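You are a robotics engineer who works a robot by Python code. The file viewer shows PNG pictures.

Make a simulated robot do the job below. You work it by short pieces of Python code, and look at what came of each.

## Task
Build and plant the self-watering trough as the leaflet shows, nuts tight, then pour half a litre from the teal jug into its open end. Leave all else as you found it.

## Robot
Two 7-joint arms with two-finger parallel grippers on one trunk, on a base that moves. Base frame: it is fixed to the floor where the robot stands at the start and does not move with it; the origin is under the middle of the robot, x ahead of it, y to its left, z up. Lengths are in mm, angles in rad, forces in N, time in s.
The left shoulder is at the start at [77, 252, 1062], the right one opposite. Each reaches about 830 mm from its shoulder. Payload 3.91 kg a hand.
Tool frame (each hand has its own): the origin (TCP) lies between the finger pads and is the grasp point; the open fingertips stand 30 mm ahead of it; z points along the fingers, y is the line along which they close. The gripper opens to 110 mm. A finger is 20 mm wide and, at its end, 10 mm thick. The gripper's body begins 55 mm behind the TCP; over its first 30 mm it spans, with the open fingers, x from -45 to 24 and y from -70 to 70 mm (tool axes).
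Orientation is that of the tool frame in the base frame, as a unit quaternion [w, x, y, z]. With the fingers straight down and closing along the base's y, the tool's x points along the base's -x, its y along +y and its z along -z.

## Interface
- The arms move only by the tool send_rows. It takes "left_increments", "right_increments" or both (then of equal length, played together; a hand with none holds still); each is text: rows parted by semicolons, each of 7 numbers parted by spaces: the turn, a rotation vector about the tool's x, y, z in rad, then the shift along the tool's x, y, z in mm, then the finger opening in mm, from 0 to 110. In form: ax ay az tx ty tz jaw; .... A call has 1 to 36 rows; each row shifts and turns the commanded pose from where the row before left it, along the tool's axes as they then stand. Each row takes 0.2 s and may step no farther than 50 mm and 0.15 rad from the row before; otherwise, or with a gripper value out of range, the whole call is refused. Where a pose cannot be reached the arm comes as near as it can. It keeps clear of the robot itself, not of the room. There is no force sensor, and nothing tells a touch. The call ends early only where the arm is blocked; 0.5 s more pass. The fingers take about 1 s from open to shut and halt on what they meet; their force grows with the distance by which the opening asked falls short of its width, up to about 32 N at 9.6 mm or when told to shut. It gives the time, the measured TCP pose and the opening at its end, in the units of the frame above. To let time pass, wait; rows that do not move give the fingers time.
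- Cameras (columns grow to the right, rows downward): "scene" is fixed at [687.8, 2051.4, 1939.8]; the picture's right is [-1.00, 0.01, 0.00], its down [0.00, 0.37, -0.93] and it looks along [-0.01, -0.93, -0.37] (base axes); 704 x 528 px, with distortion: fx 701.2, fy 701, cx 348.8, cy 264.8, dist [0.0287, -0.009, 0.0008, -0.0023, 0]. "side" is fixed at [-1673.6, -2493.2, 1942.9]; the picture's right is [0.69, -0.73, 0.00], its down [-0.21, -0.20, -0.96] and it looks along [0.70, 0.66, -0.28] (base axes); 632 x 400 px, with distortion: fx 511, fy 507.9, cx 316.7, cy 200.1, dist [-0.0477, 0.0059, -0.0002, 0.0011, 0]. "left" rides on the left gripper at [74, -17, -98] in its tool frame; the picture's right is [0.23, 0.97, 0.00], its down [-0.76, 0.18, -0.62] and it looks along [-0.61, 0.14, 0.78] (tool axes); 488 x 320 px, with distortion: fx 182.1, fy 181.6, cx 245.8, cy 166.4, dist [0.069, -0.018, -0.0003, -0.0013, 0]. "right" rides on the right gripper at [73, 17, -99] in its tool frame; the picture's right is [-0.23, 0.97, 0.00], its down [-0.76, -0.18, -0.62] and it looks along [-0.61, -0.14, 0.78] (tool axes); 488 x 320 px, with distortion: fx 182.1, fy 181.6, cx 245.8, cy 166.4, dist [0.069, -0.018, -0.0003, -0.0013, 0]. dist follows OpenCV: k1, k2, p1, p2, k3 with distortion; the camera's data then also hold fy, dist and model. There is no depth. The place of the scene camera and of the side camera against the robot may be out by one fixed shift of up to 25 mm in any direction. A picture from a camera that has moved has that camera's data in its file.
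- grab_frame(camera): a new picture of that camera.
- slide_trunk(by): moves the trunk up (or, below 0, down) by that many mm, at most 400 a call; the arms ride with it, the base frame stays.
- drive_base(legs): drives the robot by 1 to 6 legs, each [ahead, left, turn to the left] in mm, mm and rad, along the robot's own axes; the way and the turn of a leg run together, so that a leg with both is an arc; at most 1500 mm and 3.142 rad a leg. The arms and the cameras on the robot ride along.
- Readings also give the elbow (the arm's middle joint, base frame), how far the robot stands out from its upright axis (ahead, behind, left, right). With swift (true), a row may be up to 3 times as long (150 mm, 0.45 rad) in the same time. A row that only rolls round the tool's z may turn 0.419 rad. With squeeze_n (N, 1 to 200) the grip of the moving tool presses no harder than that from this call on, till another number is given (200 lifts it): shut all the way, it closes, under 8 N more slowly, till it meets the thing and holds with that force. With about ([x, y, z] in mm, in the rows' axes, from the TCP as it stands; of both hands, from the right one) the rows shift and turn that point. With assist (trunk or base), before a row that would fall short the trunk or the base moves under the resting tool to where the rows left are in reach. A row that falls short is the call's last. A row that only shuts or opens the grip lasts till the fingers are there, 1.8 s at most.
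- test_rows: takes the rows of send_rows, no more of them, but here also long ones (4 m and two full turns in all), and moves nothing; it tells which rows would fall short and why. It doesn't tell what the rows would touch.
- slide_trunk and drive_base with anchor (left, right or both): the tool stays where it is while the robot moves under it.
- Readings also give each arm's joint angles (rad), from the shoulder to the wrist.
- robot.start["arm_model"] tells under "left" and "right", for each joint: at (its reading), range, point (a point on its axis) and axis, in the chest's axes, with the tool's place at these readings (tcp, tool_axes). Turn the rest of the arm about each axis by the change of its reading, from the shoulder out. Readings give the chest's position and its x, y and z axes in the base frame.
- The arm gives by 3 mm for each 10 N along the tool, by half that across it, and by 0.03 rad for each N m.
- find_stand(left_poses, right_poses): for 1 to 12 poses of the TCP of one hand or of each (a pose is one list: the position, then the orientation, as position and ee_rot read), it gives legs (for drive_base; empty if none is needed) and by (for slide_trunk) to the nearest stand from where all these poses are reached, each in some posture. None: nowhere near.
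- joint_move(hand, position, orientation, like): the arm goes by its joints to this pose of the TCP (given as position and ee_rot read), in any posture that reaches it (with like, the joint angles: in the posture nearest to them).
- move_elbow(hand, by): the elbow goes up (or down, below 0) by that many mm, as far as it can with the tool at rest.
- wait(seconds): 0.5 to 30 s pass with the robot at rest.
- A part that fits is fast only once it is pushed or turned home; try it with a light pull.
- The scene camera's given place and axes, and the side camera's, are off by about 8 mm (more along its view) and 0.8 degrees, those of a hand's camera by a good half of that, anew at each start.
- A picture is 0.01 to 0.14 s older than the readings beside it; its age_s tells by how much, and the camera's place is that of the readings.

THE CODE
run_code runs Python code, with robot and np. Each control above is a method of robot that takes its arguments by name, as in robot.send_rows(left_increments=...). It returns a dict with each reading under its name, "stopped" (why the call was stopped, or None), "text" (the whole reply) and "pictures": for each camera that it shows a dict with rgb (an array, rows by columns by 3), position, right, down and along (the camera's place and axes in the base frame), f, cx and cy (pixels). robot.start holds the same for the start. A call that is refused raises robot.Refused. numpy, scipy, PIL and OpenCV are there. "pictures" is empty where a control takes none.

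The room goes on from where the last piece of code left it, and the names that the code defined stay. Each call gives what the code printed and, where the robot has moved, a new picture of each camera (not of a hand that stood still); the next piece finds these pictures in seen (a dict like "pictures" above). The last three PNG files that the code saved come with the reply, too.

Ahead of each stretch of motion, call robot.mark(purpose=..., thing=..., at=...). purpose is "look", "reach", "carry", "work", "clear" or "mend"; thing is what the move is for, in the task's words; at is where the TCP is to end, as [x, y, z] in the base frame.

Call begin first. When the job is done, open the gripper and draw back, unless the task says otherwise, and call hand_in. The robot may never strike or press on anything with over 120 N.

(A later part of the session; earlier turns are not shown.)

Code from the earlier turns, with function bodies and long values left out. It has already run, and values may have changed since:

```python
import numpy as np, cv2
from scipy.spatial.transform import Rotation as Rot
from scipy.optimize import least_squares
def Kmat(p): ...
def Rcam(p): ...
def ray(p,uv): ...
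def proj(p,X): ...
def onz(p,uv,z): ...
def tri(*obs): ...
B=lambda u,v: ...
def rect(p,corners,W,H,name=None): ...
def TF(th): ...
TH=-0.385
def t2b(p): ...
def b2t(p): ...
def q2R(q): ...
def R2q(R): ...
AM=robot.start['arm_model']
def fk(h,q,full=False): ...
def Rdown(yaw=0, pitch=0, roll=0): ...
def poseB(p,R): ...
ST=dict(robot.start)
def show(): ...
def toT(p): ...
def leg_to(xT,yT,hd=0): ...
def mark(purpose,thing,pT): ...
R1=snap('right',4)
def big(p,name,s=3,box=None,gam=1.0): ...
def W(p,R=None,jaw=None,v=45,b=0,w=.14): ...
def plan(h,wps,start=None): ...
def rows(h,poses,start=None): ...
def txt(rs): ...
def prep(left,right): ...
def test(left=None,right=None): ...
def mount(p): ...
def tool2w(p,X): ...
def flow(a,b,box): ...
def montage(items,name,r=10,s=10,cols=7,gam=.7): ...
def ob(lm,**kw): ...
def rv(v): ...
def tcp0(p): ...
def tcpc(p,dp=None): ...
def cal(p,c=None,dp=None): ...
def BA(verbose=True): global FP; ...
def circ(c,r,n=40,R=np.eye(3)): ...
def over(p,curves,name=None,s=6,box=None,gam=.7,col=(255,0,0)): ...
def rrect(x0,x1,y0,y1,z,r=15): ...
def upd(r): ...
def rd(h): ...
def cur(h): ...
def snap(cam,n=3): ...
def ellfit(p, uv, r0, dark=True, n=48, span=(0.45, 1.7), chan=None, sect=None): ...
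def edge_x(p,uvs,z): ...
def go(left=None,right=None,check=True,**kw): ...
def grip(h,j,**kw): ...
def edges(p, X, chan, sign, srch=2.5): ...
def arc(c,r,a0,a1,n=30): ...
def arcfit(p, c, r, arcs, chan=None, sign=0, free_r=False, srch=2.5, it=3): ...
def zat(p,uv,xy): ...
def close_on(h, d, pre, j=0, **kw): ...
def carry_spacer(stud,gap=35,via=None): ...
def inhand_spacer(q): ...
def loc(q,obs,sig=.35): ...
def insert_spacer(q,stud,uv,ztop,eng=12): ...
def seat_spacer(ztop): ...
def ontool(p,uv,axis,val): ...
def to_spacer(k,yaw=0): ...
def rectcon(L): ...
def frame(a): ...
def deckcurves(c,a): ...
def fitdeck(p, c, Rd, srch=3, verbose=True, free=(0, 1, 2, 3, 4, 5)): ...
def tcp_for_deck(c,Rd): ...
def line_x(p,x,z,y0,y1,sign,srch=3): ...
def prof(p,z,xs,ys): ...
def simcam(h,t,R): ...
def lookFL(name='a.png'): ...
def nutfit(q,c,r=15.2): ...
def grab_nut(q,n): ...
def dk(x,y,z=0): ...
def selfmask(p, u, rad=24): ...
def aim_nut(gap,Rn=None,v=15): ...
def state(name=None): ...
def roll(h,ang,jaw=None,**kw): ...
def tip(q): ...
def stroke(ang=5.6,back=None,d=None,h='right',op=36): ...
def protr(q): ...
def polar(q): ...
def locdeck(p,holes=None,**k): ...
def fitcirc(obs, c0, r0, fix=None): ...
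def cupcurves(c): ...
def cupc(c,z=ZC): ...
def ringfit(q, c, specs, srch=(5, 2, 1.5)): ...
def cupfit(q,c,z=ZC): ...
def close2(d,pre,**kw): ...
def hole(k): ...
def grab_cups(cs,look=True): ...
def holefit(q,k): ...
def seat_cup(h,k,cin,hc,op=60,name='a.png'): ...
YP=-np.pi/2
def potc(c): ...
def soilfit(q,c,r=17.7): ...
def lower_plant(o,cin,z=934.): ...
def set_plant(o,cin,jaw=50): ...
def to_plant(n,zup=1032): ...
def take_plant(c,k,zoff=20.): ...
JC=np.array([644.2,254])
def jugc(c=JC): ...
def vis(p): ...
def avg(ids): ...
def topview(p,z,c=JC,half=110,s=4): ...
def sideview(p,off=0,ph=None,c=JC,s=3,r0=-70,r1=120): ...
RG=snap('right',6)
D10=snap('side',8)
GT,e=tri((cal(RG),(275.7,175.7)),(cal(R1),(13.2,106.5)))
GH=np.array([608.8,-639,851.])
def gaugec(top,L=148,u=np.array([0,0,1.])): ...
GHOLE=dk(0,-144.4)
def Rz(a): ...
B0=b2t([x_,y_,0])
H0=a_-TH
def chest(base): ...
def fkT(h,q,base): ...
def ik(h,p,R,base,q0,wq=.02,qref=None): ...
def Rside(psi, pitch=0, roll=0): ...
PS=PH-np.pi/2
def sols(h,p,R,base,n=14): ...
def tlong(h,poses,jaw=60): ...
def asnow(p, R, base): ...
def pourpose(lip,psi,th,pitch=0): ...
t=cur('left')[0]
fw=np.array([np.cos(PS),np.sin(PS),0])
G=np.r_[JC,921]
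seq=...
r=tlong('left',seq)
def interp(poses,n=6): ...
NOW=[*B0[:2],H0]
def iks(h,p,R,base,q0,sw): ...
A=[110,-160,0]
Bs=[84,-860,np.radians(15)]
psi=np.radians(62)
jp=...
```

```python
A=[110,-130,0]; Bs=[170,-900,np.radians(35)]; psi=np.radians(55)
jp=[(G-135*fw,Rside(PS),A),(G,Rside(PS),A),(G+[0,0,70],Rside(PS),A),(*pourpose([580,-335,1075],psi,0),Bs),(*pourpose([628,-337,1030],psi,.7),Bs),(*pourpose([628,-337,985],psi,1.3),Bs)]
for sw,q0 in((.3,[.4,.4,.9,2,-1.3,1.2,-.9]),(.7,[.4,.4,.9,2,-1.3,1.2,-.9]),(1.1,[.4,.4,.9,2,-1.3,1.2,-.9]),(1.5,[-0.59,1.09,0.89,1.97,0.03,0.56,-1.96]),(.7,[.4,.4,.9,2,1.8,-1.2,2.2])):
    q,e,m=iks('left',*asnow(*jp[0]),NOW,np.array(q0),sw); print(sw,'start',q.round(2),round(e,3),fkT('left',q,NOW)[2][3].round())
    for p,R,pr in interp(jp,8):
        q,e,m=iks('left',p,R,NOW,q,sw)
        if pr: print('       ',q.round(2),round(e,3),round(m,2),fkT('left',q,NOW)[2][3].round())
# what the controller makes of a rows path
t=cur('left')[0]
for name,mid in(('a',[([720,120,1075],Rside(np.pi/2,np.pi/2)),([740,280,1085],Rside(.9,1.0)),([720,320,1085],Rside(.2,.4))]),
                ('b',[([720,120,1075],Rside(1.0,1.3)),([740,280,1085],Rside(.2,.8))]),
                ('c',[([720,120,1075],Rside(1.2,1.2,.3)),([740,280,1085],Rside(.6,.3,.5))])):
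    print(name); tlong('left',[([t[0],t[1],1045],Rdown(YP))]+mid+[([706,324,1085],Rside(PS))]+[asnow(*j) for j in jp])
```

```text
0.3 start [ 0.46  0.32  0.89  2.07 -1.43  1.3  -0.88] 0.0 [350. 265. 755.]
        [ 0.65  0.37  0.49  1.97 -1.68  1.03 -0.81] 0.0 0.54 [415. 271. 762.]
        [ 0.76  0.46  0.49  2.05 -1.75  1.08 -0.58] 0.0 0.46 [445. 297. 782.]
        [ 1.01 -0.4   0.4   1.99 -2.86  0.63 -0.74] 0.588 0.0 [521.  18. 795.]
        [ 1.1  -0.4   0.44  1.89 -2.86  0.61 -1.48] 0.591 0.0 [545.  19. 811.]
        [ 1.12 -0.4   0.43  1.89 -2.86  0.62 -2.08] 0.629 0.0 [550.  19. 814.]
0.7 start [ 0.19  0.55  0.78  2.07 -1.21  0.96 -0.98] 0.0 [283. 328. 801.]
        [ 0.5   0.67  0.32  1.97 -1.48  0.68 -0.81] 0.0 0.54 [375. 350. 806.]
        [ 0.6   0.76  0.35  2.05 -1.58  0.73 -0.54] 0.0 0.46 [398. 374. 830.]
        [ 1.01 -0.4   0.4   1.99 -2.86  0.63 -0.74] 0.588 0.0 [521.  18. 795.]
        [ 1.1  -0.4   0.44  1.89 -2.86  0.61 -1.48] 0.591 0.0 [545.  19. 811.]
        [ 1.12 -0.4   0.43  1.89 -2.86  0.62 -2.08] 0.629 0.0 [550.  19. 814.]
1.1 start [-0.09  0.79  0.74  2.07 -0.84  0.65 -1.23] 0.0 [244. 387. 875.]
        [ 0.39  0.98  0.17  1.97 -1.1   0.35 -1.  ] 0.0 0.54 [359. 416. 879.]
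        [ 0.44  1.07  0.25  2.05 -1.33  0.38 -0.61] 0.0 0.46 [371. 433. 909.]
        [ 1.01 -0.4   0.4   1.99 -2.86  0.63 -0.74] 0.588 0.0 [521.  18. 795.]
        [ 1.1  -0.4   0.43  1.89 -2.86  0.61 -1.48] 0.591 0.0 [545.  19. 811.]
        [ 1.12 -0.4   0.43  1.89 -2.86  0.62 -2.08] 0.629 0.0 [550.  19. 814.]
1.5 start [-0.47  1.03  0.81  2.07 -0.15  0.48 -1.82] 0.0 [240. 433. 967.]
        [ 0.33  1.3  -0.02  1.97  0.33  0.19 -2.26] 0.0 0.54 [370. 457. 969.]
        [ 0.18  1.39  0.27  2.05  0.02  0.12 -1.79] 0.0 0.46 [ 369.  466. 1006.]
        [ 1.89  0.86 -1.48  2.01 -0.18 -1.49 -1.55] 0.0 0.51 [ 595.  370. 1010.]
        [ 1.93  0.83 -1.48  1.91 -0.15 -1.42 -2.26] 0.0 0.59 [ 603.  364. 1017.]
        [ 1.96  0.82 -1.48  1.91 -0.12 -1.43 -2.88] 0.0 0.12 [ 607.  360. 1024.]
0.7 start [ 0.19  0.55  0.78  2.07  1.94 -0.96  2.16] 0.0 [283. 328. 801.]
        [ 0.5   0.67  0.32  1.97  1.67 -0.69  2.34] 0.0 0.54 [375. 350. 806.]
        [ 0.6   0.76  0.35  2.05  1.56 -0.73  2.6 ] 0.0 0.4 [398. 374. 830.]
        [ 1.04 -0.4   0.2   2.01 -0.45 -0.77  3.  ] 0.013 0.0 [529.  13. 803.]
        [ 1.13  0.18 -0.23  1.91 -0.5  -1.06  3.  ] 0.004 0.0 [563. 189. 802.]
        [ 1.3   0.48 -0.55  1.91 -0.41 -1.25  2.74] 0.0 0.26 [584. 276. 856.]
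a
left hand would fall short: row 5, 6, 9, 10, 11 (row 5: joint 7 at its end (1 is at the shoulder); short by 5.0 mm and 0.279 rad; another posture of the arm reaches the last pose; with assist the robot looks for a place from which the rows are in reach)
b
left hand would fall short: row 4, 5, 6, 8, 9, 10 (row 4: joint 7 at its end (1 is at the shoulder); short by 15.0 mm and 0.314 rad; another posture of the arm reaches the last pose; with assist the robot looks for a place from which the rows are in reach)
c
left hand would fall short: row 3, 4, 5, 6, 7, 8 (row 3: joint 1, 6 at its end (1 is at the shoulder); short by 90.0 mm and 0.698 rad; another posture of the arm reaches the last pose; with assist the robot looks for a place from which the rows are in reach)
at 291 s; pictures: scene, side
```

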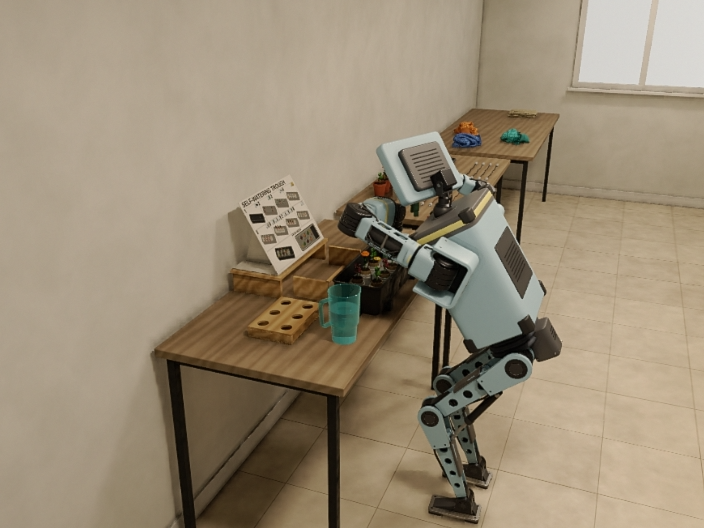

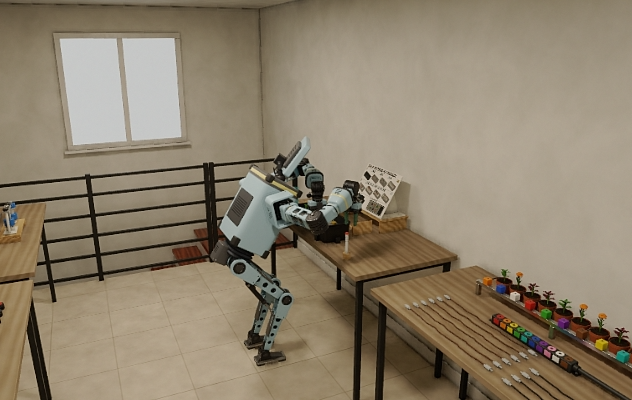

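```python
Bs=[140,-885,np.radians(30)]; psi=np.radians(57)
for A in([110,-60,0],[80,40,0],[60,120,0],[130,150,-.2]):
  jp=[(G-135*fw,Rside(PS),A),(G,Rside(PS),A),(G+[0,0,70],Rside(PS),A),(*pourpose([580,-335,1075],psi,0),Bs),(*pourpose([628,-337,1030],psi,.7),Bs),(*pourpose([628,-337,985],psi,1.3),Bs)][::-1]
  for sw in(1.6,1.9):
    q,e,m=iks('left',*asnow(*jp[0]),NOW,np.array([1.96,.82,-1.48,1.91,-.12,-1.43,-2.8]),sw); print(A,sw,'end',q.round(2),round(e,3),fkT('left',q,NOW)[2][3].round())
    for p,R,pr in interp(jp,8):
        q,e,m=iks('left',p,R,NOW,q,sw)
        if pr: print('       ',q.round(2),round(e,3),round(m,2),fkT('left',q,NOW)[2][3].round())
```

```text
[110, -60, 0] 1.6 end [ 2.08  0.84 -1.62  1.92 -0.07 -1.55 -2.79] 0.0 [ 605.  366. 1048.]
        [ 2.05  0.85 -1.63  1.93 -0.1  -1.54 -2.18] 0.0 0.46 [ 602.  369. 1041.]
        [ 2.02  0.88 -1.64  2.01 -0.13 -1.61 -1.46] 0.0 0.39 [ 596.  374. 1035.]
        [ 1.07  1.48 -0.71  2.19 -0.84 -0.18 -0.9 ] 0.0 0.32 [ 406.  467. 1030.]
        [ 0.86  1.37 -0.65  2.11 -1.35 -0.23 -0.56] 0.0 0.4 [408. 460. 991.]
        [ 2.58  2.03 -2.39  2.26 -2.81 -0.26  0.8 ] 0.0 0.06 [254. 445. 989.]
[110, -60, 0] 1.9 end [ 2.41  0.78 -2.05  1.92  0.08 -1.55 -2.54] 0.0 [ 611.  352. 1120.]
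        [ 2.38  0.79 -2.06  1.93  0.06 -1.55 -1.92] 0.0 0.46 [ 610.  355. 1113.]
        [ 2.37  0.81 -2.07  2.01  0.03 -1.63 -1.2 ] 0.0 0.38 [ 607.  360. 1108.]
        [ 2.84  1.46 -2.57  2.19 -1.14 -0.32 -0.52] 0.001 0.0 [ 418.  466. 1079.]
        [ 2.37  1.4  -2.31  2.11 -1.37 -0.49 -0.4 ] 0.0 0.25 [ 441.  462. 1062.]
        [ 1.99  1.87 -1.99  2.27 -2.1  -0.45  0.17] 0.0 0.25 [ 288.  463. 1062.]
[80, 40, 0] 1.6 end [ 2.08  0.84 -1.62  1.92 -0.07 -1.55 -2.79] 0.0 [ 605.  366. 1048.]
        [ 2.05  0.85 -1.63  1.93 -0.1  -1.54 -2.18] 0.0 0.46 [ 602.  369. 1041.]
        [ 2.02  0.88 -1.64  2.01 -0.13 -1.61 -1.46] 0.0 0.39 [ 596.  374. 1035.]
        [ 1.89  1.21 -1.55  2.21 -0.4  -0.47 -1.33] 0.0 0.3 [ 502.  438. 1030.]
        [ 1.64  1.16 -1.47  2.13 -0.74 -0.48 -1.14] 0.0 0.38 [502. 431. 991.]
        [-0.03  1.34  0.12  2.4  -1.07 -0.29 -0.97] 0.0 0.11 [344. 462. 985.]
[80, 40, 0] 1.9 end [ 2.41  0.78 -2.05  1.92  0.08 -1.55 -2.54] 0.0 [ 611.  352. 1120.]
        [ 2.38  0.79 -2.06  1.93  0.06 -1.55 -1.92] 0.0 0.46 [ 610.  355. 1113.]
        [ 2.37  0.81 -2.07  2.01  0.03 -1.63 -1.2 ] 0.0 0.38 [ 607.  360. 1108.]
        [ 2.52  1.12 -2.28  2.21 -0.68 -0.62 -0.87] 0.0 0.29 [ 522.  427. 1108.]
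        [ 2.22  1.1  -2.16  2.13 -0.9  -0.68 -0.8 ] 0.0 0.38 [ 535.  423. 1062.]
        [ 0.43  1.6  -0.47  2.4  -1.24 -0.56 -0.7 ] 0.0 0.11 [ 387.  470. 1057.]
[60, 120, 0] 1.6 end [ 2.08  0.84 -1.62  1.92 -0.07 -1.55 -2.79] 0.0 [ 605.  366. 1048.]
        [ 2.05  0.85 -1.63  1.93 -0.1  -1.54 -2.18] 0.0 0.46 [ 602.  369. 1041.]
        [ 2.02  0.88 -1.64  2.01 -0.13 -1.61 -1.46] 0.0 0.39 [ 596.  374. 1035.]
        [ 1.99  0.95 -1.64  2.15 -0.31 -0.68 -1.39] 0.0 0.36 [ 576.  392. 1030.]
        [ 1.82  0.92 -1.66  2.08 -0.59 -0.68 -1.25] 0.0 0.44 [574. 385. 991.]
        [ 1.31  1.3  -1.28  2.44 -0.74 -0.62 -1.3 ] 0.0 0.07 [447. 450. 984.]
[60, 120, 0] 1.9 end [ 2.41  0.78 -2.05  1.92  0.08 -1.55 -2.54] 0.0 [ 611.  352. 1120.]
        [ 2.38  0.79 -2.06  1.93  0.06 -1.55 -1.92] 0.0 0.46 [ 610.  355. 1113.]
        [ 2.37  0.81 -2.07  2.01  0.03 -1.63 -1.2 ] 0.0 0.38 [ 607.  360. 1108.]
        [ 2.39  0.88 -2.12  2.15 -0.47 -0.78 -1.01] 0.0 0.36 [ 591.  377. 1107.]
        [ 2.19  0.84 -2.12  2.08 -0.68 -0.84 -0.94] 0.0 0.44 [ 602.  369. 1062.]
        [ 2.23  1.24 -2.29  2.44 -0.89 -0.83 -1.  ] 0.0 0.07 [ 493.  444. 1057.]
[130, 150, -0.2] 1.6 end [ 2.08  0.84 -1.62  1.92 -0.07 -1.55 -2.79] 0.0 [ 605.  366. 1048.]
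        [ 2.05  0.85 -1.63  1.93 -0.1  -1.54 -2.18] 0.0 0.46 [ 602.  369. 1041.]
        [ 2.02  0.88 -1.64  2.01 -0.13 -1.61 -1.46] 0.0 0.39 [ 596.  374. 1035.]
        [ 1.83  1.24 -1.59  2.51 -0.39 -0.93 -1.44] 0.115 0.0 [ 492.  442. 1023.]
        [ 1.57  1.2  -1.56  2.46 -0.64 -0.96 -1.38] 0.0 0.06 [488. 436. 984.]
        [-0.22  1.14 -0.02  2.51 -1.54 -0.53 -0.91] 0.512 0.0 [284. 439. 943.]
[130, 150, -0.2] 1.9 end [ 2.41  0.78 -2.05  1.92  0.08 -1.55 -2.54] 0.0 [ 611.  352. 1120.]
        [ 2.38  0.79 -2.06  1.93  0.06 -1.55 -1.92] 0.0 0.46 [ 610.  355. 1113.]
        [ 2.37  0.81 -2.07  2.01  0.03 -1.63 -1.2 ] 0.0 0.38 [ 607.  360. 1108.]
        [ 2.52  1.12 -2.35  2.51 -0.5  -1.06 -1.12] 0.115 0.0 [ 520.  428. 1106.]
        [ 2.2   1.1  -2.27  2.46 -0.69 -1.15 -1.12] 0.0 0.06 [ 533.  424. 1056.]
        [-0.1   1.4  -0.25  2.51 -1.5  -0.8  -0.88] 0.512 0.0 [344. 464. 995.]
at 291 s; pictures: none, as the robot has not moved
```

```python
A=[-10,60,0]
jp=[(G-100*fw+[0,0,190],Rside(PS),A),(G-100*fw,Rside(PS),A),(G,Rside(PS),A),(G+[0,0,70],Rside(PS),A),(*pourpose([580,-335,1075],psi,0),Bs),(*pourpose([628,-337,1030],psi,.7),Bs),(*pourpose([628,-337,985],psi,1.3),Bs)]
t=cur('left')[0]
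qa,e,m=ik('left',np.array([t[0]+5,t[1]+10,1050]),Rdown(YP),NOW,np.array(ST['left_joint angles']),.01)
qb,e,m=iks('left',*asnow(*jp[0]),NOW,np.array([2.3,1,-2,2.1,-.5,-.7,-1]),1.75); print(qa.round(2),qb.round(2),e)
mid=[]
for s in np.linspace(0,1,7):
    p,R,pts=fkT('left',qa+(qb-qa)*s,NOW); print(p.round(),R[:,2].round(2),R[:,0].round(2),pts[3].round(),pts[5].round()); mid.append((p,R))
tlong('left',[([t[0],t[1],1045],Rdown(YP))]+mid[1:]+[asnow(*j) for j in jp]);
```

```text
[ 2.65  0.01 -1.52  1.7   2.09 -1.55  0.13] [ 2.85  1.23 -2.23  2.18 -0.11 -0.34 -1.24] 1.6465839352936315e-06
[ 637. -196. 1050.] [-0.  0. -1.] [-0.  1. -0.] [ 650.  112. 1231.] [ 637. -196. 1240.]
[ 753. -155. 1060.] [ 0.37 -0.15 -0.92] [ 0.14  0.98 -0.11] [ 645.  180. 1236.] [ 683. -127. 1234.]
[ 842.  -92. 1089.] [ 0.67 -0.22 -0.71] [0.32 0.95 0.01] [ 628.  246. 1234.] [ 715.  -50. 1223.]
[ 894.  -21. 1120.] [ 0.85 -0.26 -0.45] [0.42 0.86 0.3 ] [ 601.  308. 1223.] [ 732.   29. 1206.]
[ 908.   44. 1140.] [ 0.92 -0.32 -0.22] [0.38 0.67 0.64] [ 565.  363. 1203.] [ 733.  105. 1181.]
[ 893.   95. 1137.] [ 0.91 -0.41 -0.06] [0.23 0.36 0.9 ] [ 522.  409. 1175.] [ 720.  173. 1149.]
[ 857.  130. 1111.] [ 0.86 -0.52  0.  ] [ 0. -0.  1.] [ 475.  443. 1138.] [ 695.  228. 1111.]
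every row is in reach
at 291 s; pictures: scene, side
```

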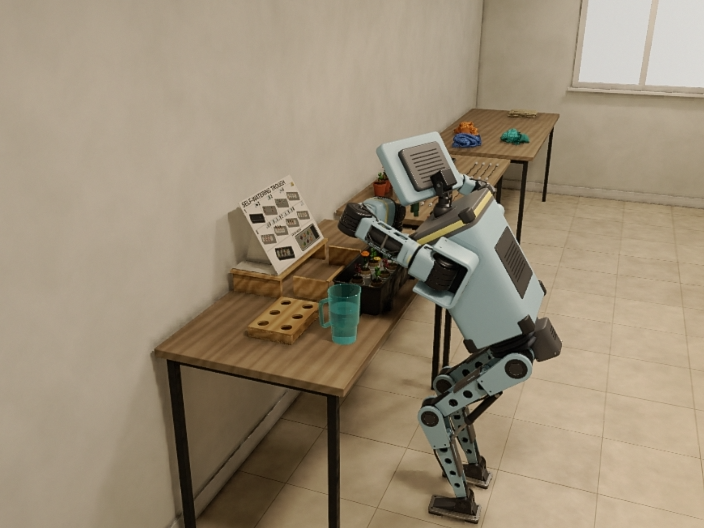

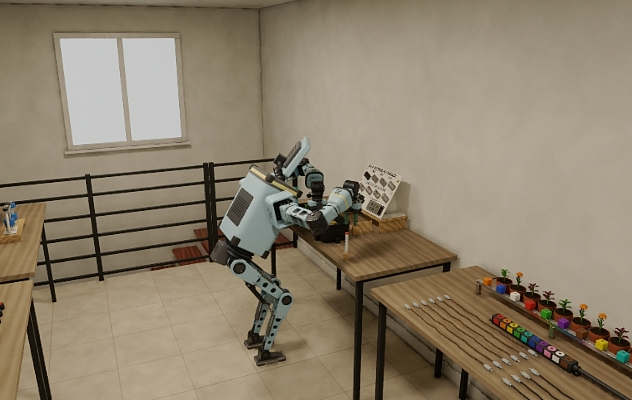

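```python
t=cur('left')[0]
pp=[np.array(x,float) for x in([690,-150,1062],[740,-97,1075],[780,-42,1087],[812,15,1097],[837,72,1105],[857,130,1111])]
wl=[W([t[0],t[1],t[2]+14],v=14),W([t[0],t[1],t[2]+45],jaw=54,v=30),W([t[0],t[1],1042],v=40,b=10)]+[W(p,m_[1],jaw=j,b=8 if i<5 else 0) for i,(p,m_,j) in enumerate(zip(pp,mid[1:],(60,70,80,90,100,110)))]
tlong('left',[([t[0],t[1],1045],Rdown(YP))]+[(p,m_[1]) for p,m_ in zip(pp,mid[1:])]+[asnow(*j) for j in jp])
YG=-2.6
mark('reach','gauge',[GT[0],GT[1],975])
go(left=wl,right=[W([GT[0],GT[1],1014],Rdown(YG),jaw=40,v=12)])
RG2=snap('right',4); show()
over(RG2,gaugec(GT)[:3]+[circ(GH,22),circ(GH,8.5)],'a.png',6,(180,50,320,200))
```

```text
every row is in reach
left 24 rows at [ 859.8  129.6 1114.8] err [ 2.8 -0.4  3.8] rot [ 2. -6. -1.] jaw 110.1 t 296.8
right 24 rows at [ 611.5 -639.1 1013.1] err [ 1.3 -1.5 -0.9] rot [0. 0. 2.] jaw 40.6 t 296.8
left [ 859.8  129.6 1114.8] z [ 0.85 -0.52  0.  ] y [-0.52 -0.85 -0.01] jaw 110.1 q [2.644, 1.258, -1.983, 2.178, 0.094, -0.34, -1.499] elb [ 477.  445. 1117.]
right [ 610.6 -639.5 1013. ] z [-0. -0. -1.] y [ 0.52 -0.86 -0.  ] jaw 40.6 q [2.314, 1.721, -1.276, 2.007, -1.384, 2.011, -0.216] elb [ 342. -698. 1068.]
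base [ 288.3 -113.9    0. ] -0.003 chest [ 345. -115. 1074.] t 296.8
at 297 s; pictures: scene, right, left, side, a.png
```

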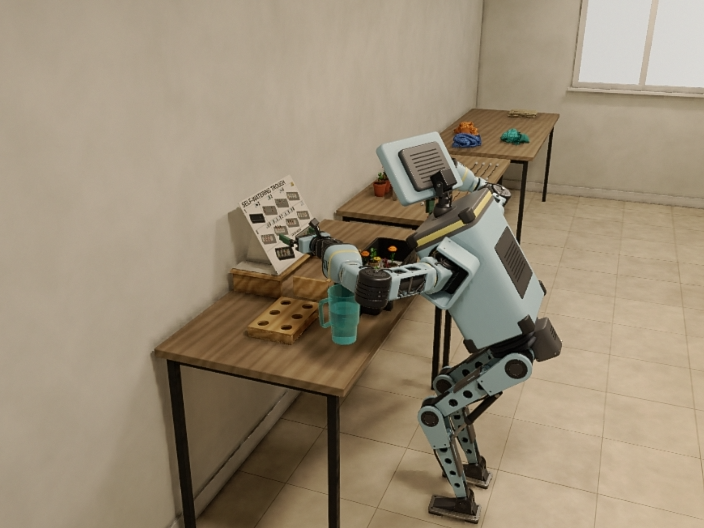

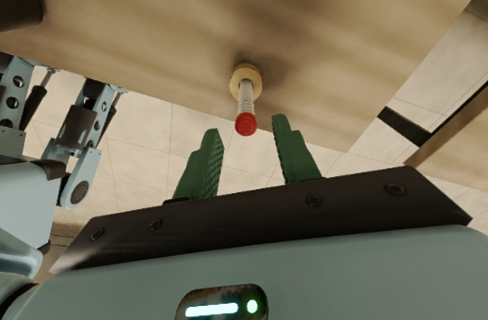

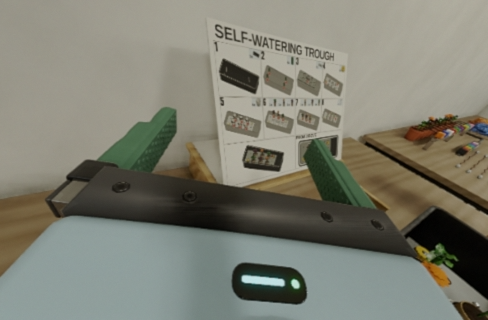

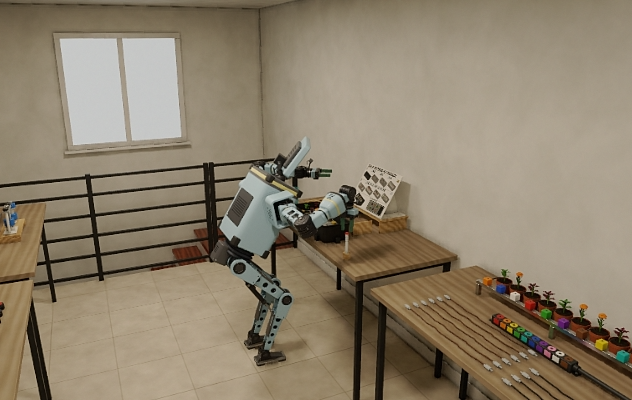

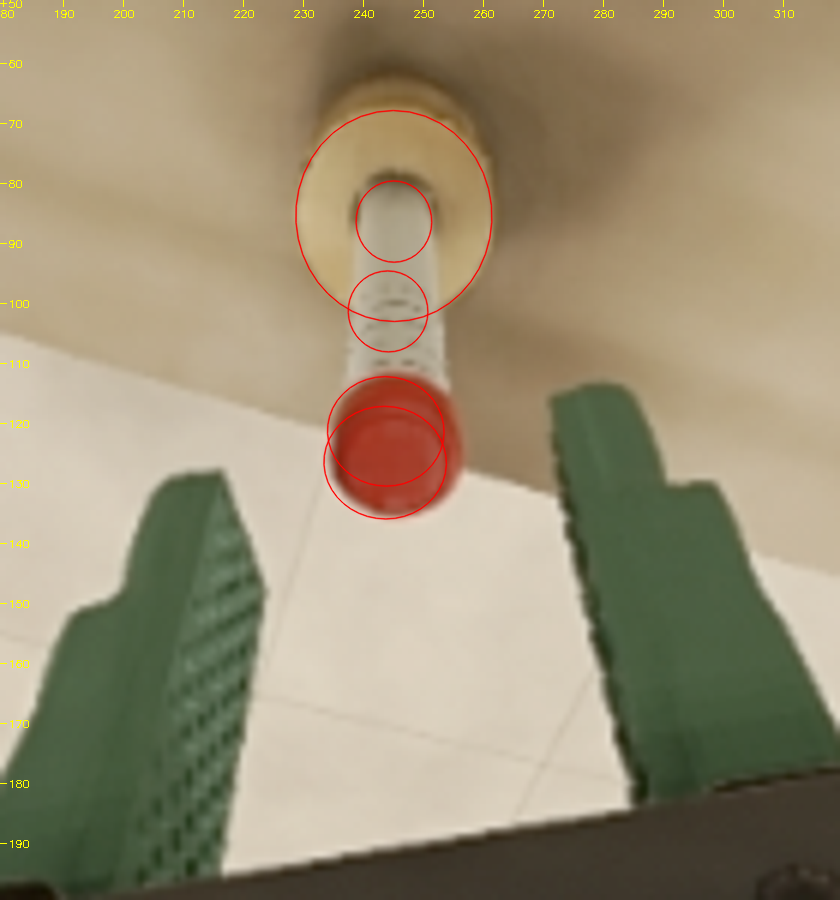

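```python
LL=snap('left',8); big(LL,'b.png',7,(200,10,360,190),.9)
print(tri((cal(RG),(275.7,175.7)),(cal(RG2),(245.7,125.8))),tri((cal(R1),(13.2,106.5)),(cal(RG2),(245.7,125.8))))
GT2=onz(cal(RG2),(245.7,125.8),972.5); GH2=onz(cal(RG2),(245.2,85.3),850); print(GT2,GH2)
def gaugec(top,L=150,u=np.array([0,0,1.])): return [circ(top,9),circ(top-u*9,9),circ(top-u*60,7.5),circ(top-u*L,7.5)]
over(RG2,gaugec(GT2)[:3]+[circ(GH2,22),circ(GH2,9),circ(GH2,7.5)],'a.png',10,(210,55,290,145))
```

```text
(array([ 609.9, -638.6,  970.8]), [0.9, 0.9]) (array([ 610.5, -639.3,  972. ]), [0.7, 0.7])
[ 611.42 -638.96  972.5 ] [ 610.1  -638.65  850.  ]
at 297 s; pictures: b.png, a.png
```

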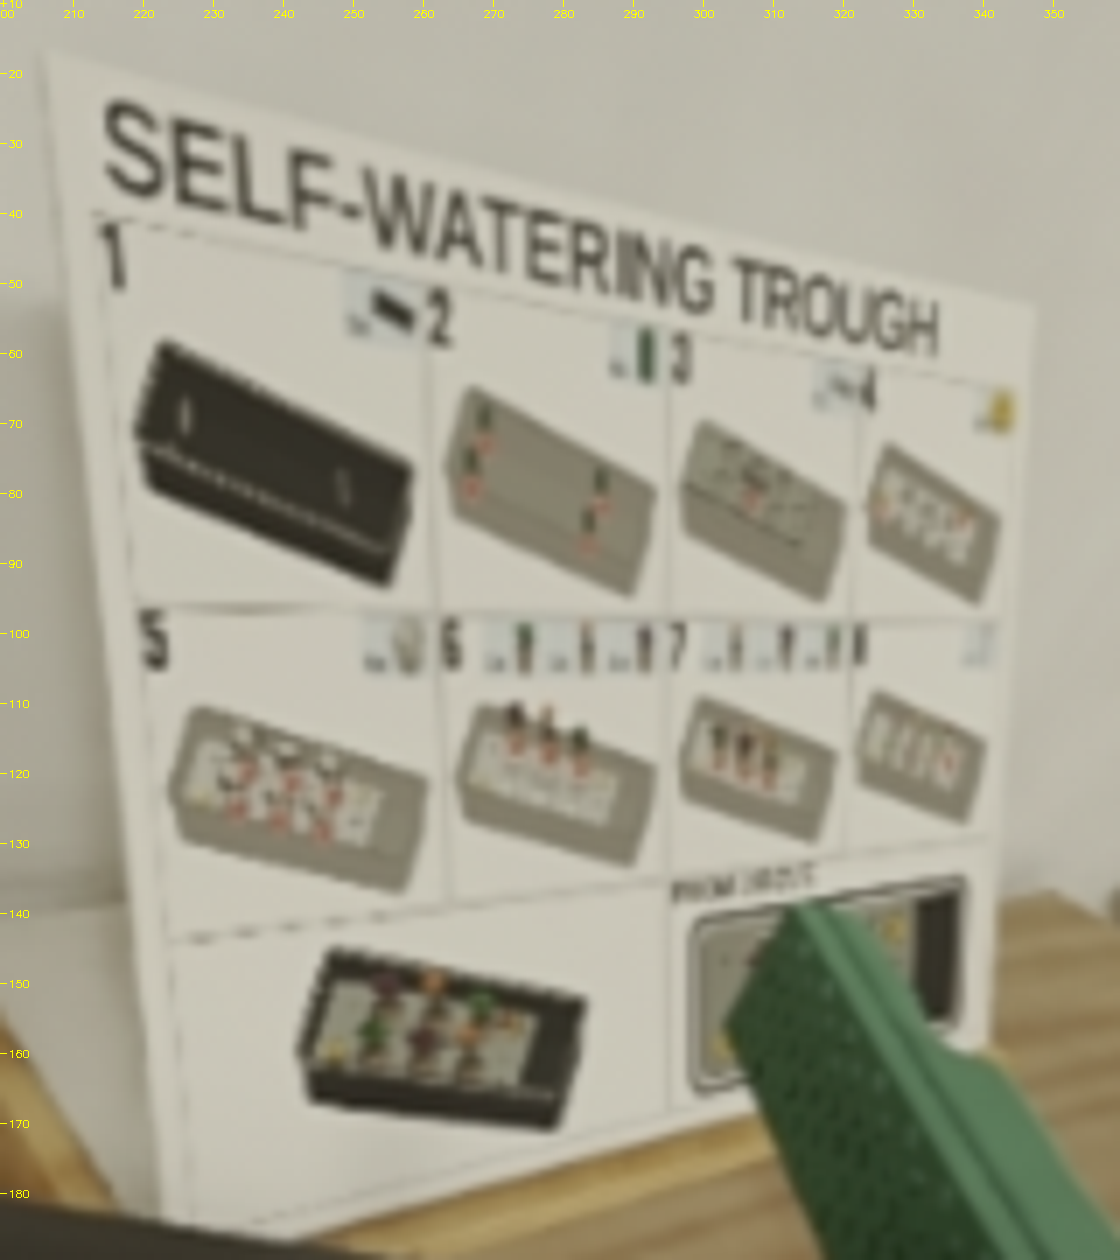

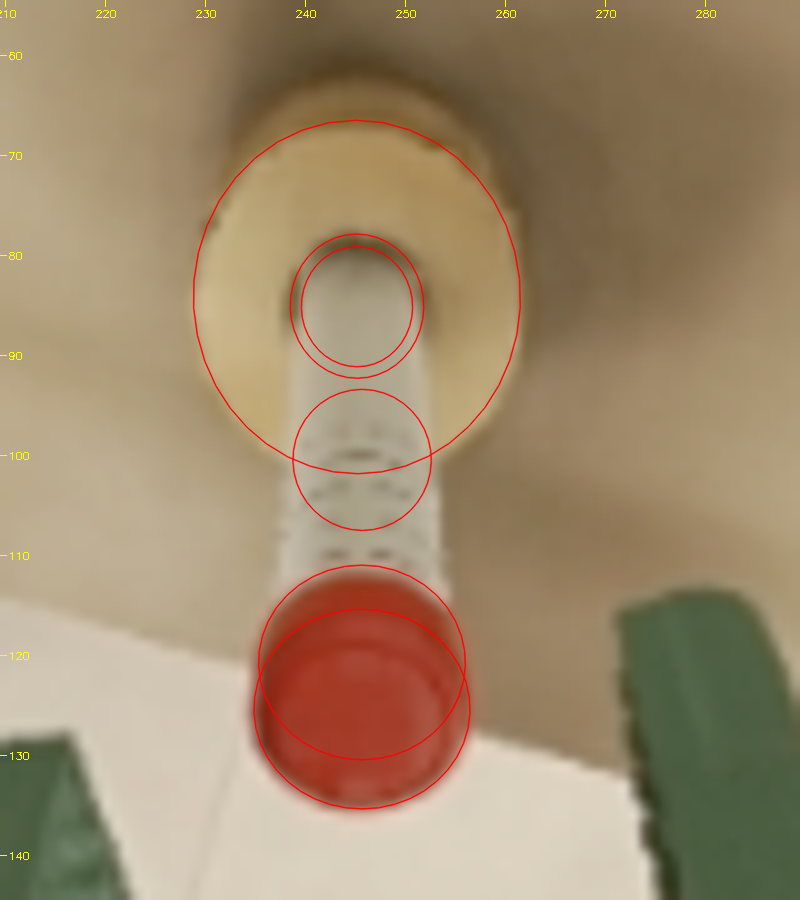

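```python
GT=np.array([610.8,-639,972.])
go(right=[W([GT[0],GT[1],975],Rdown(YG),jaw=34,v=22),W([GT[0],GT[1],962],v=13)])
q=snap('right',3); RG3=q
over(q,gaugec(GT)[:3]+[circ(GH2,22),circ(GH2,9)],'a.png',7,(190,55,310,190))
print(tcpc(q)[0])
```

```text
right 3 rows at [ 611.1 -639.   962.7] err [0.3 0.  0.7] rot [0. 0. 2.] jaw 34.1 t 297.9
[ 610.89 -639.    962.88]
at 298 s; pictures: scene, right, left, side, a.png
```

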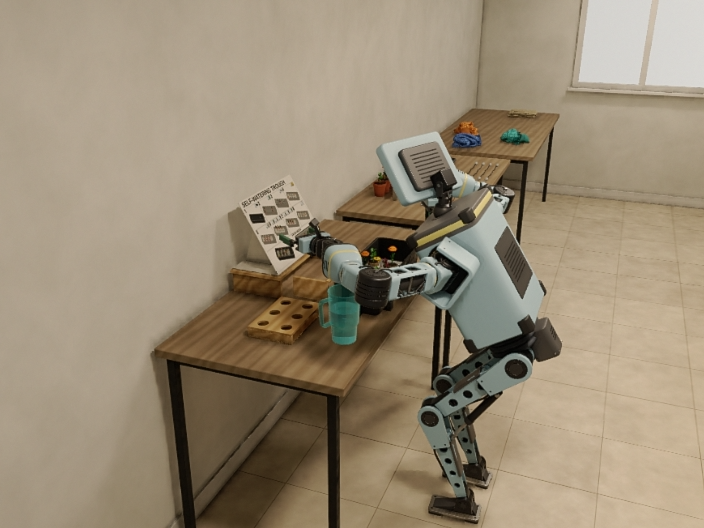

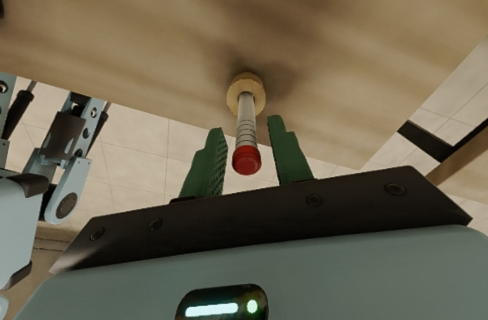

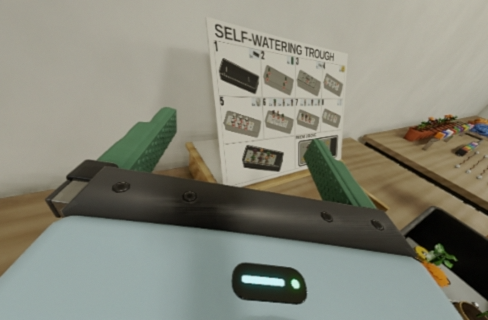

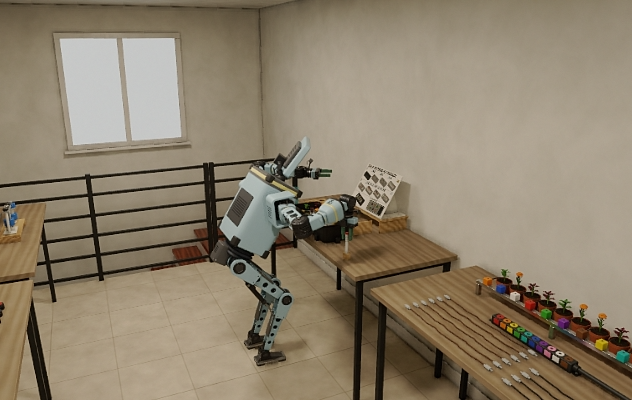

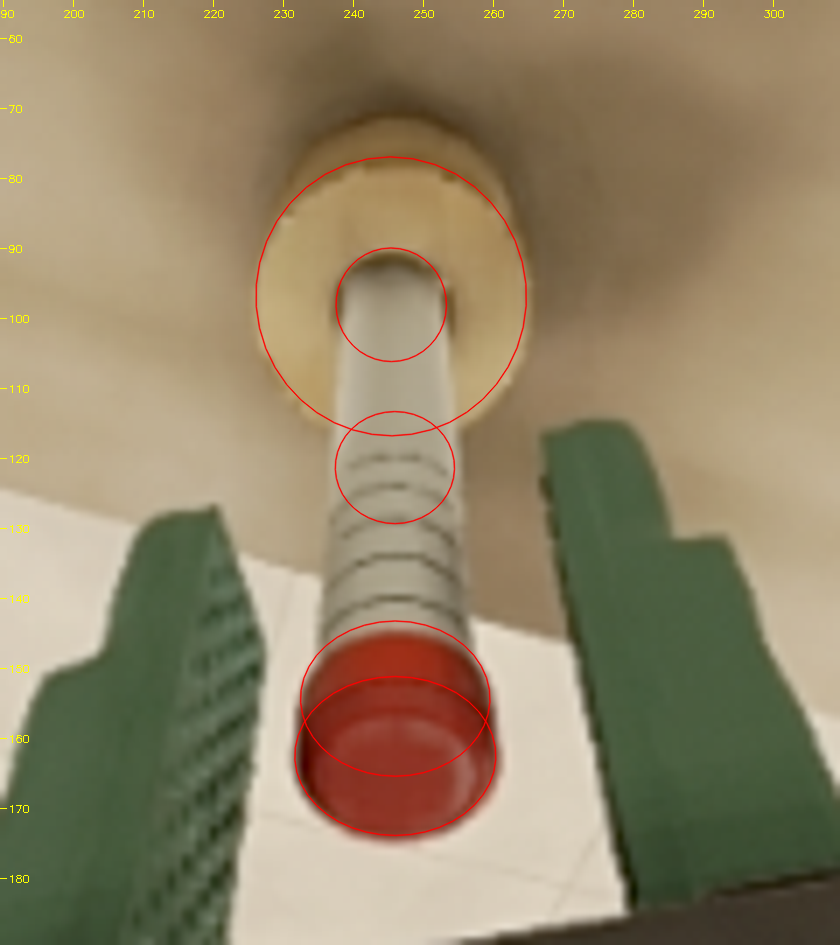

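```python
close2({'right':[0,0,0]},26,squeeze_n=14)
RG4=snap('right',3); t,R=tcpc(RG4); print(t,R.round(3)); TG0=(t,R)
assert 14<ST['right_opening']<20
mark('carry','gauge',[GHOLE[0],GHOLE[1],963])
go(right=[W(t+[0,0,22],v=11),W(t+[0,0,48],v=22,b=8),W([672,-490,1097],Rdown(YG),b=30),W([671,-350,1097],b=30),W([GHOLE[0],GHOLE[1],1060],b=10),W([GHOLE[0],GHOLE[1],1046],v=12)])
RG5=snap('right',6); t,R=tcpc(RG5); gin=TG0[1].T@(GT-TG0[0]); uin=TG0[1].T@np.array([0,0,1.]); print(gin,uin)
over(RG4,gaugec(GT)[:3]+[circ(GH2,22),circ(GH2,9)],'a.png',7,(190,55,310,190))
over(RG5,gaugec(t+R@gin,149,R@uin)+[circ(GHOLE,8.7)],'b.png',7,(190,55,310,190))
```

```text
right jaw 17.9 [ 611.  -639.1  962.5]
[ 610.84 -639.14  962.73] [[ 0.86  0.52 -0.  ]
 [ 0.52 -0.86 -0.  ]
 [-0.    0.   -1.  ]]
right 14 rows at [ 671.7 -266.1 1041.8] err [ 1.  -0.3 -4.2] rot [0. 0. 2.] jaw 17.9 t 303.8
[ 0.03 -0.13 -9.27] [-0.  0. -1.]
at 304 s; pictures: scene, right, left, side, a.png, b.png
```

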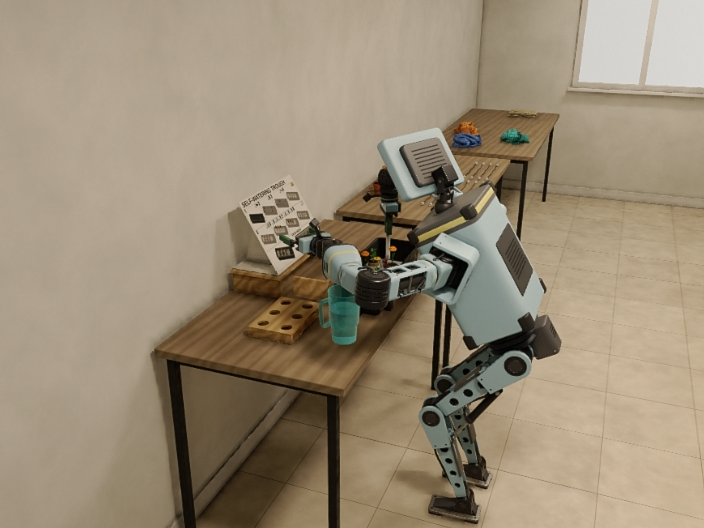

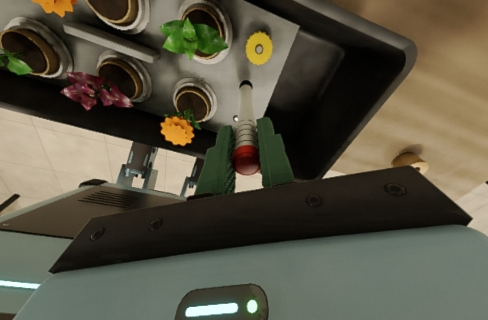

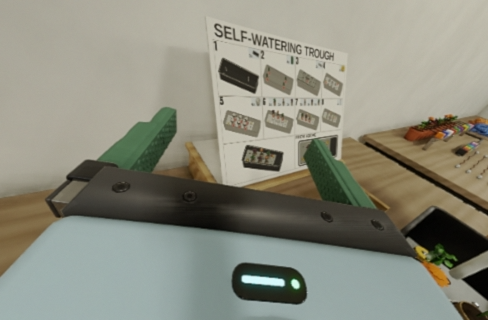

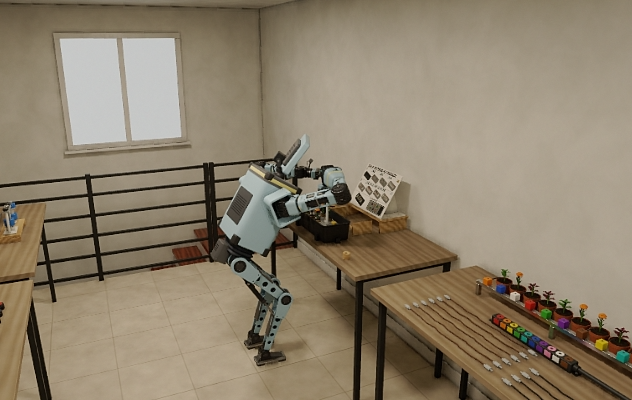

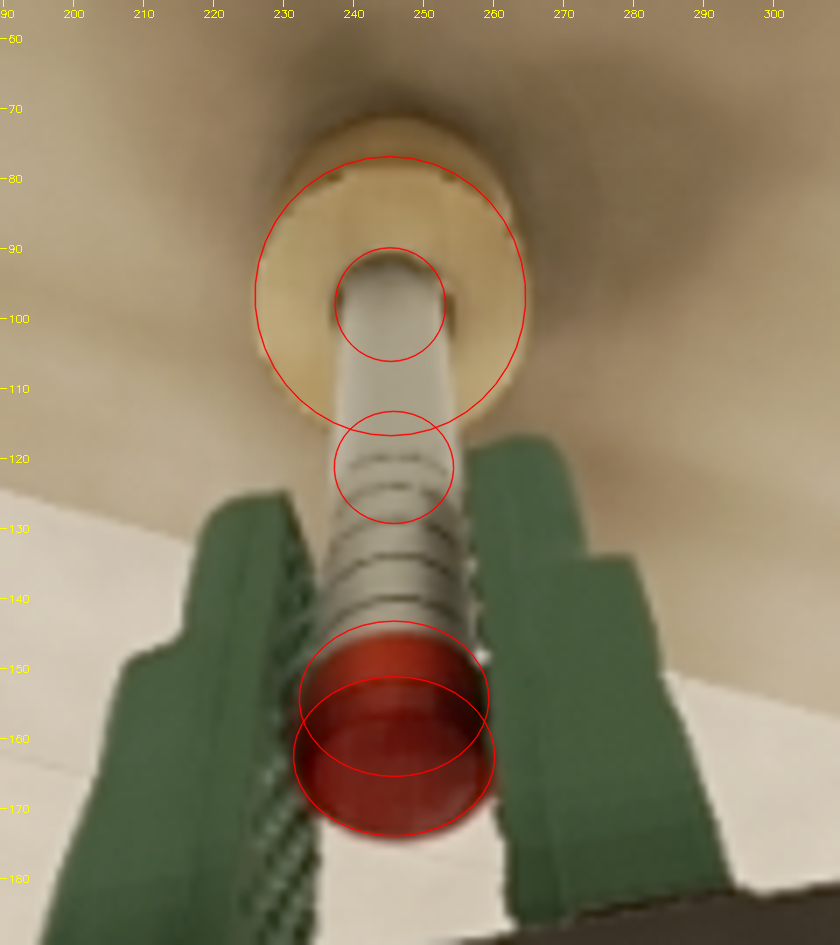

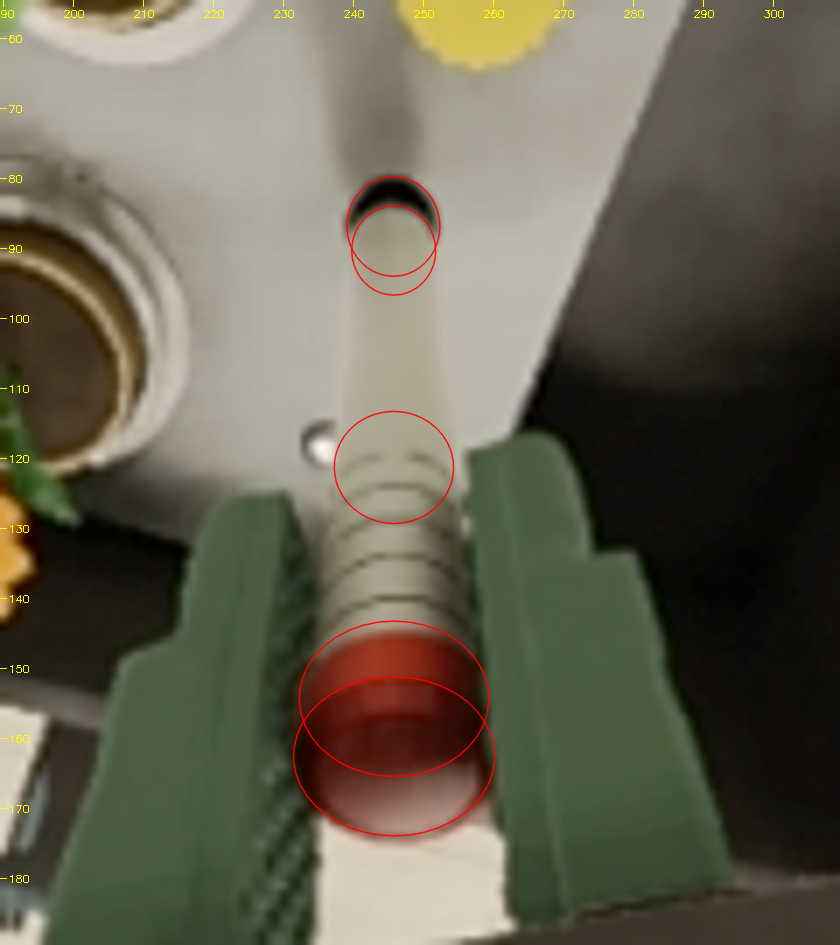

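```python
t,R=tcpc(RG5); bot=t+R@gin-149*(R@uin); print(t,bot,bot-GHOLE)
over(RG5,[circ(bot,7.5),circ(GHOLE,8.7)],'b.png',28,(230,72,262,104),1.0)
big(RG5,'a.png',28,(230,72,262,104))
print(RG5['rgb'][77:90,240:252,1])
```

```text
[ 670.75 -266.25 1042.62] [ 670.69 -265.88  902.89] [-0.02 -0.09 14.39]
[[ 86  84  84  82  80  80  81  84  89 102 115 127]
 [ 89  85  83  82  82  82  83  87  92 106 116 128]
 [ 93  86  83  85  84  79  84  90  95 111 122 132]
 [ 96  90  77  60  39  30  32  39  66 119 132 138]
 [102  87  42  16   2   0   0   1  16  56 128 143]
 [105  60  14   0   0   0   0   0   0   9  62 125]
 [ 79  24   0   0   5  13  10   2   0   0  18  77]
 [ 47   0   4  26  46  62  56  42  31  10   0  42]
 [ 25  15  50  83  98 110 111 107  96  61  20  25]
 [ 26  68 108 110 108 116 120 122 125 124  74  31]
 [ 68 111 112 110 109 117 120 122 124 127 120  67]
 [112 115 111 111 111 117 121 124 125 126 131 102]
 [128 118 115 114 116 120 124 126 127 128 133 128]]
at 304 s; pictures: b.png, a.png
```

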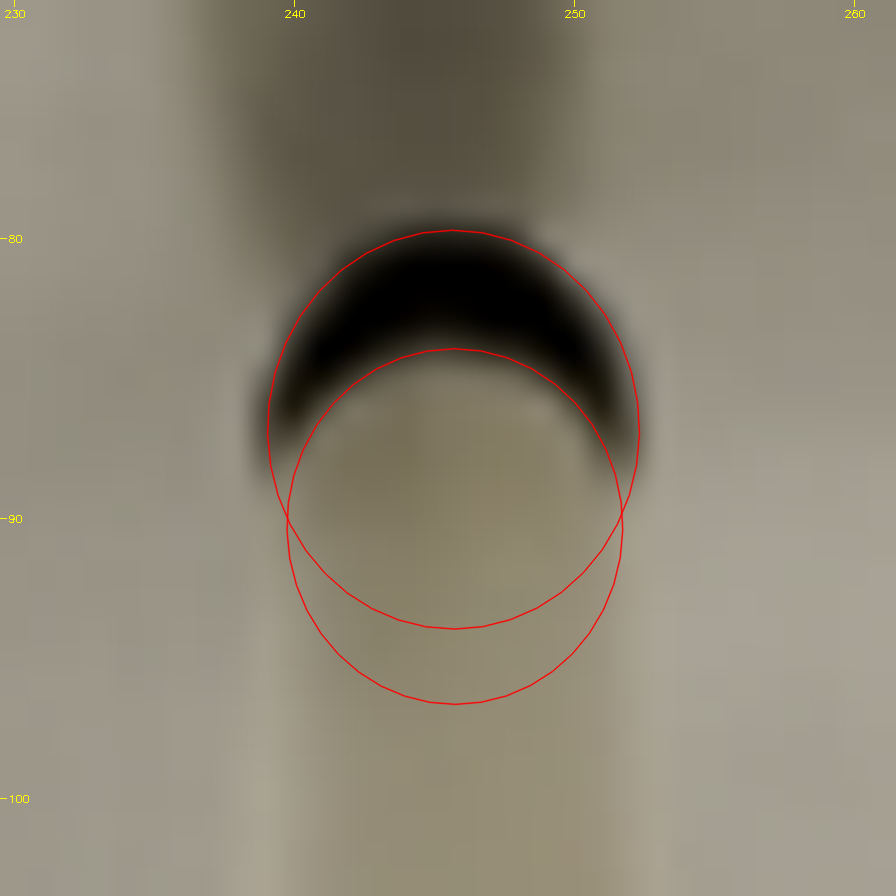

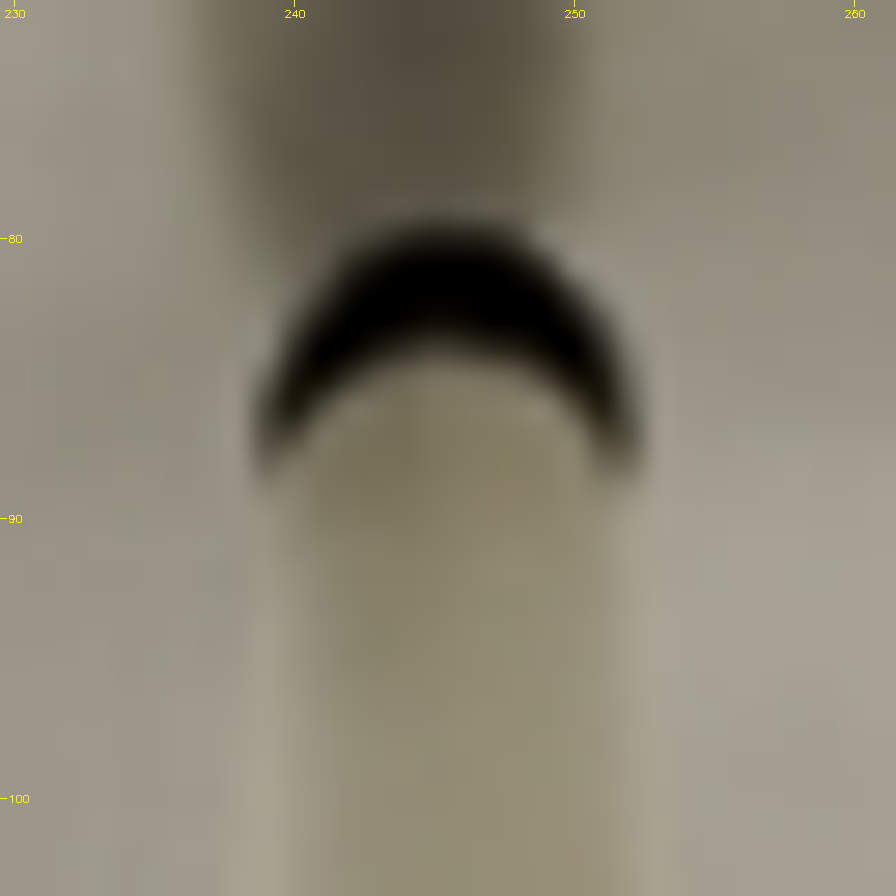

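```python
t,R=cur('right')
go(right=[W(t-[0,0,10],R,v=10),W(t-[0,0,26],v=6)])
RG6=snap('right',4); t,R=tcpc(RG6); bot=t+R@gin-149*(R@uin); print(t,bot)
over(RG6,gaugec(t+R@gin,149,R@uin)[:3]+[circ(GHOLE,9)],'b.png',7,(190,55,310,190))
```

```text
right 4 rows at [ 670.9 -264.9 1019.5] err [0.2 1.3 2.9] rot [-1. -1. -0.] jaw 17.9 t 305.2
[ 670.57 -265.8  1019.16] [ 670.46 -265.79  879.43]
at 305 s; pictures: scene, right, left, side, b.png
```

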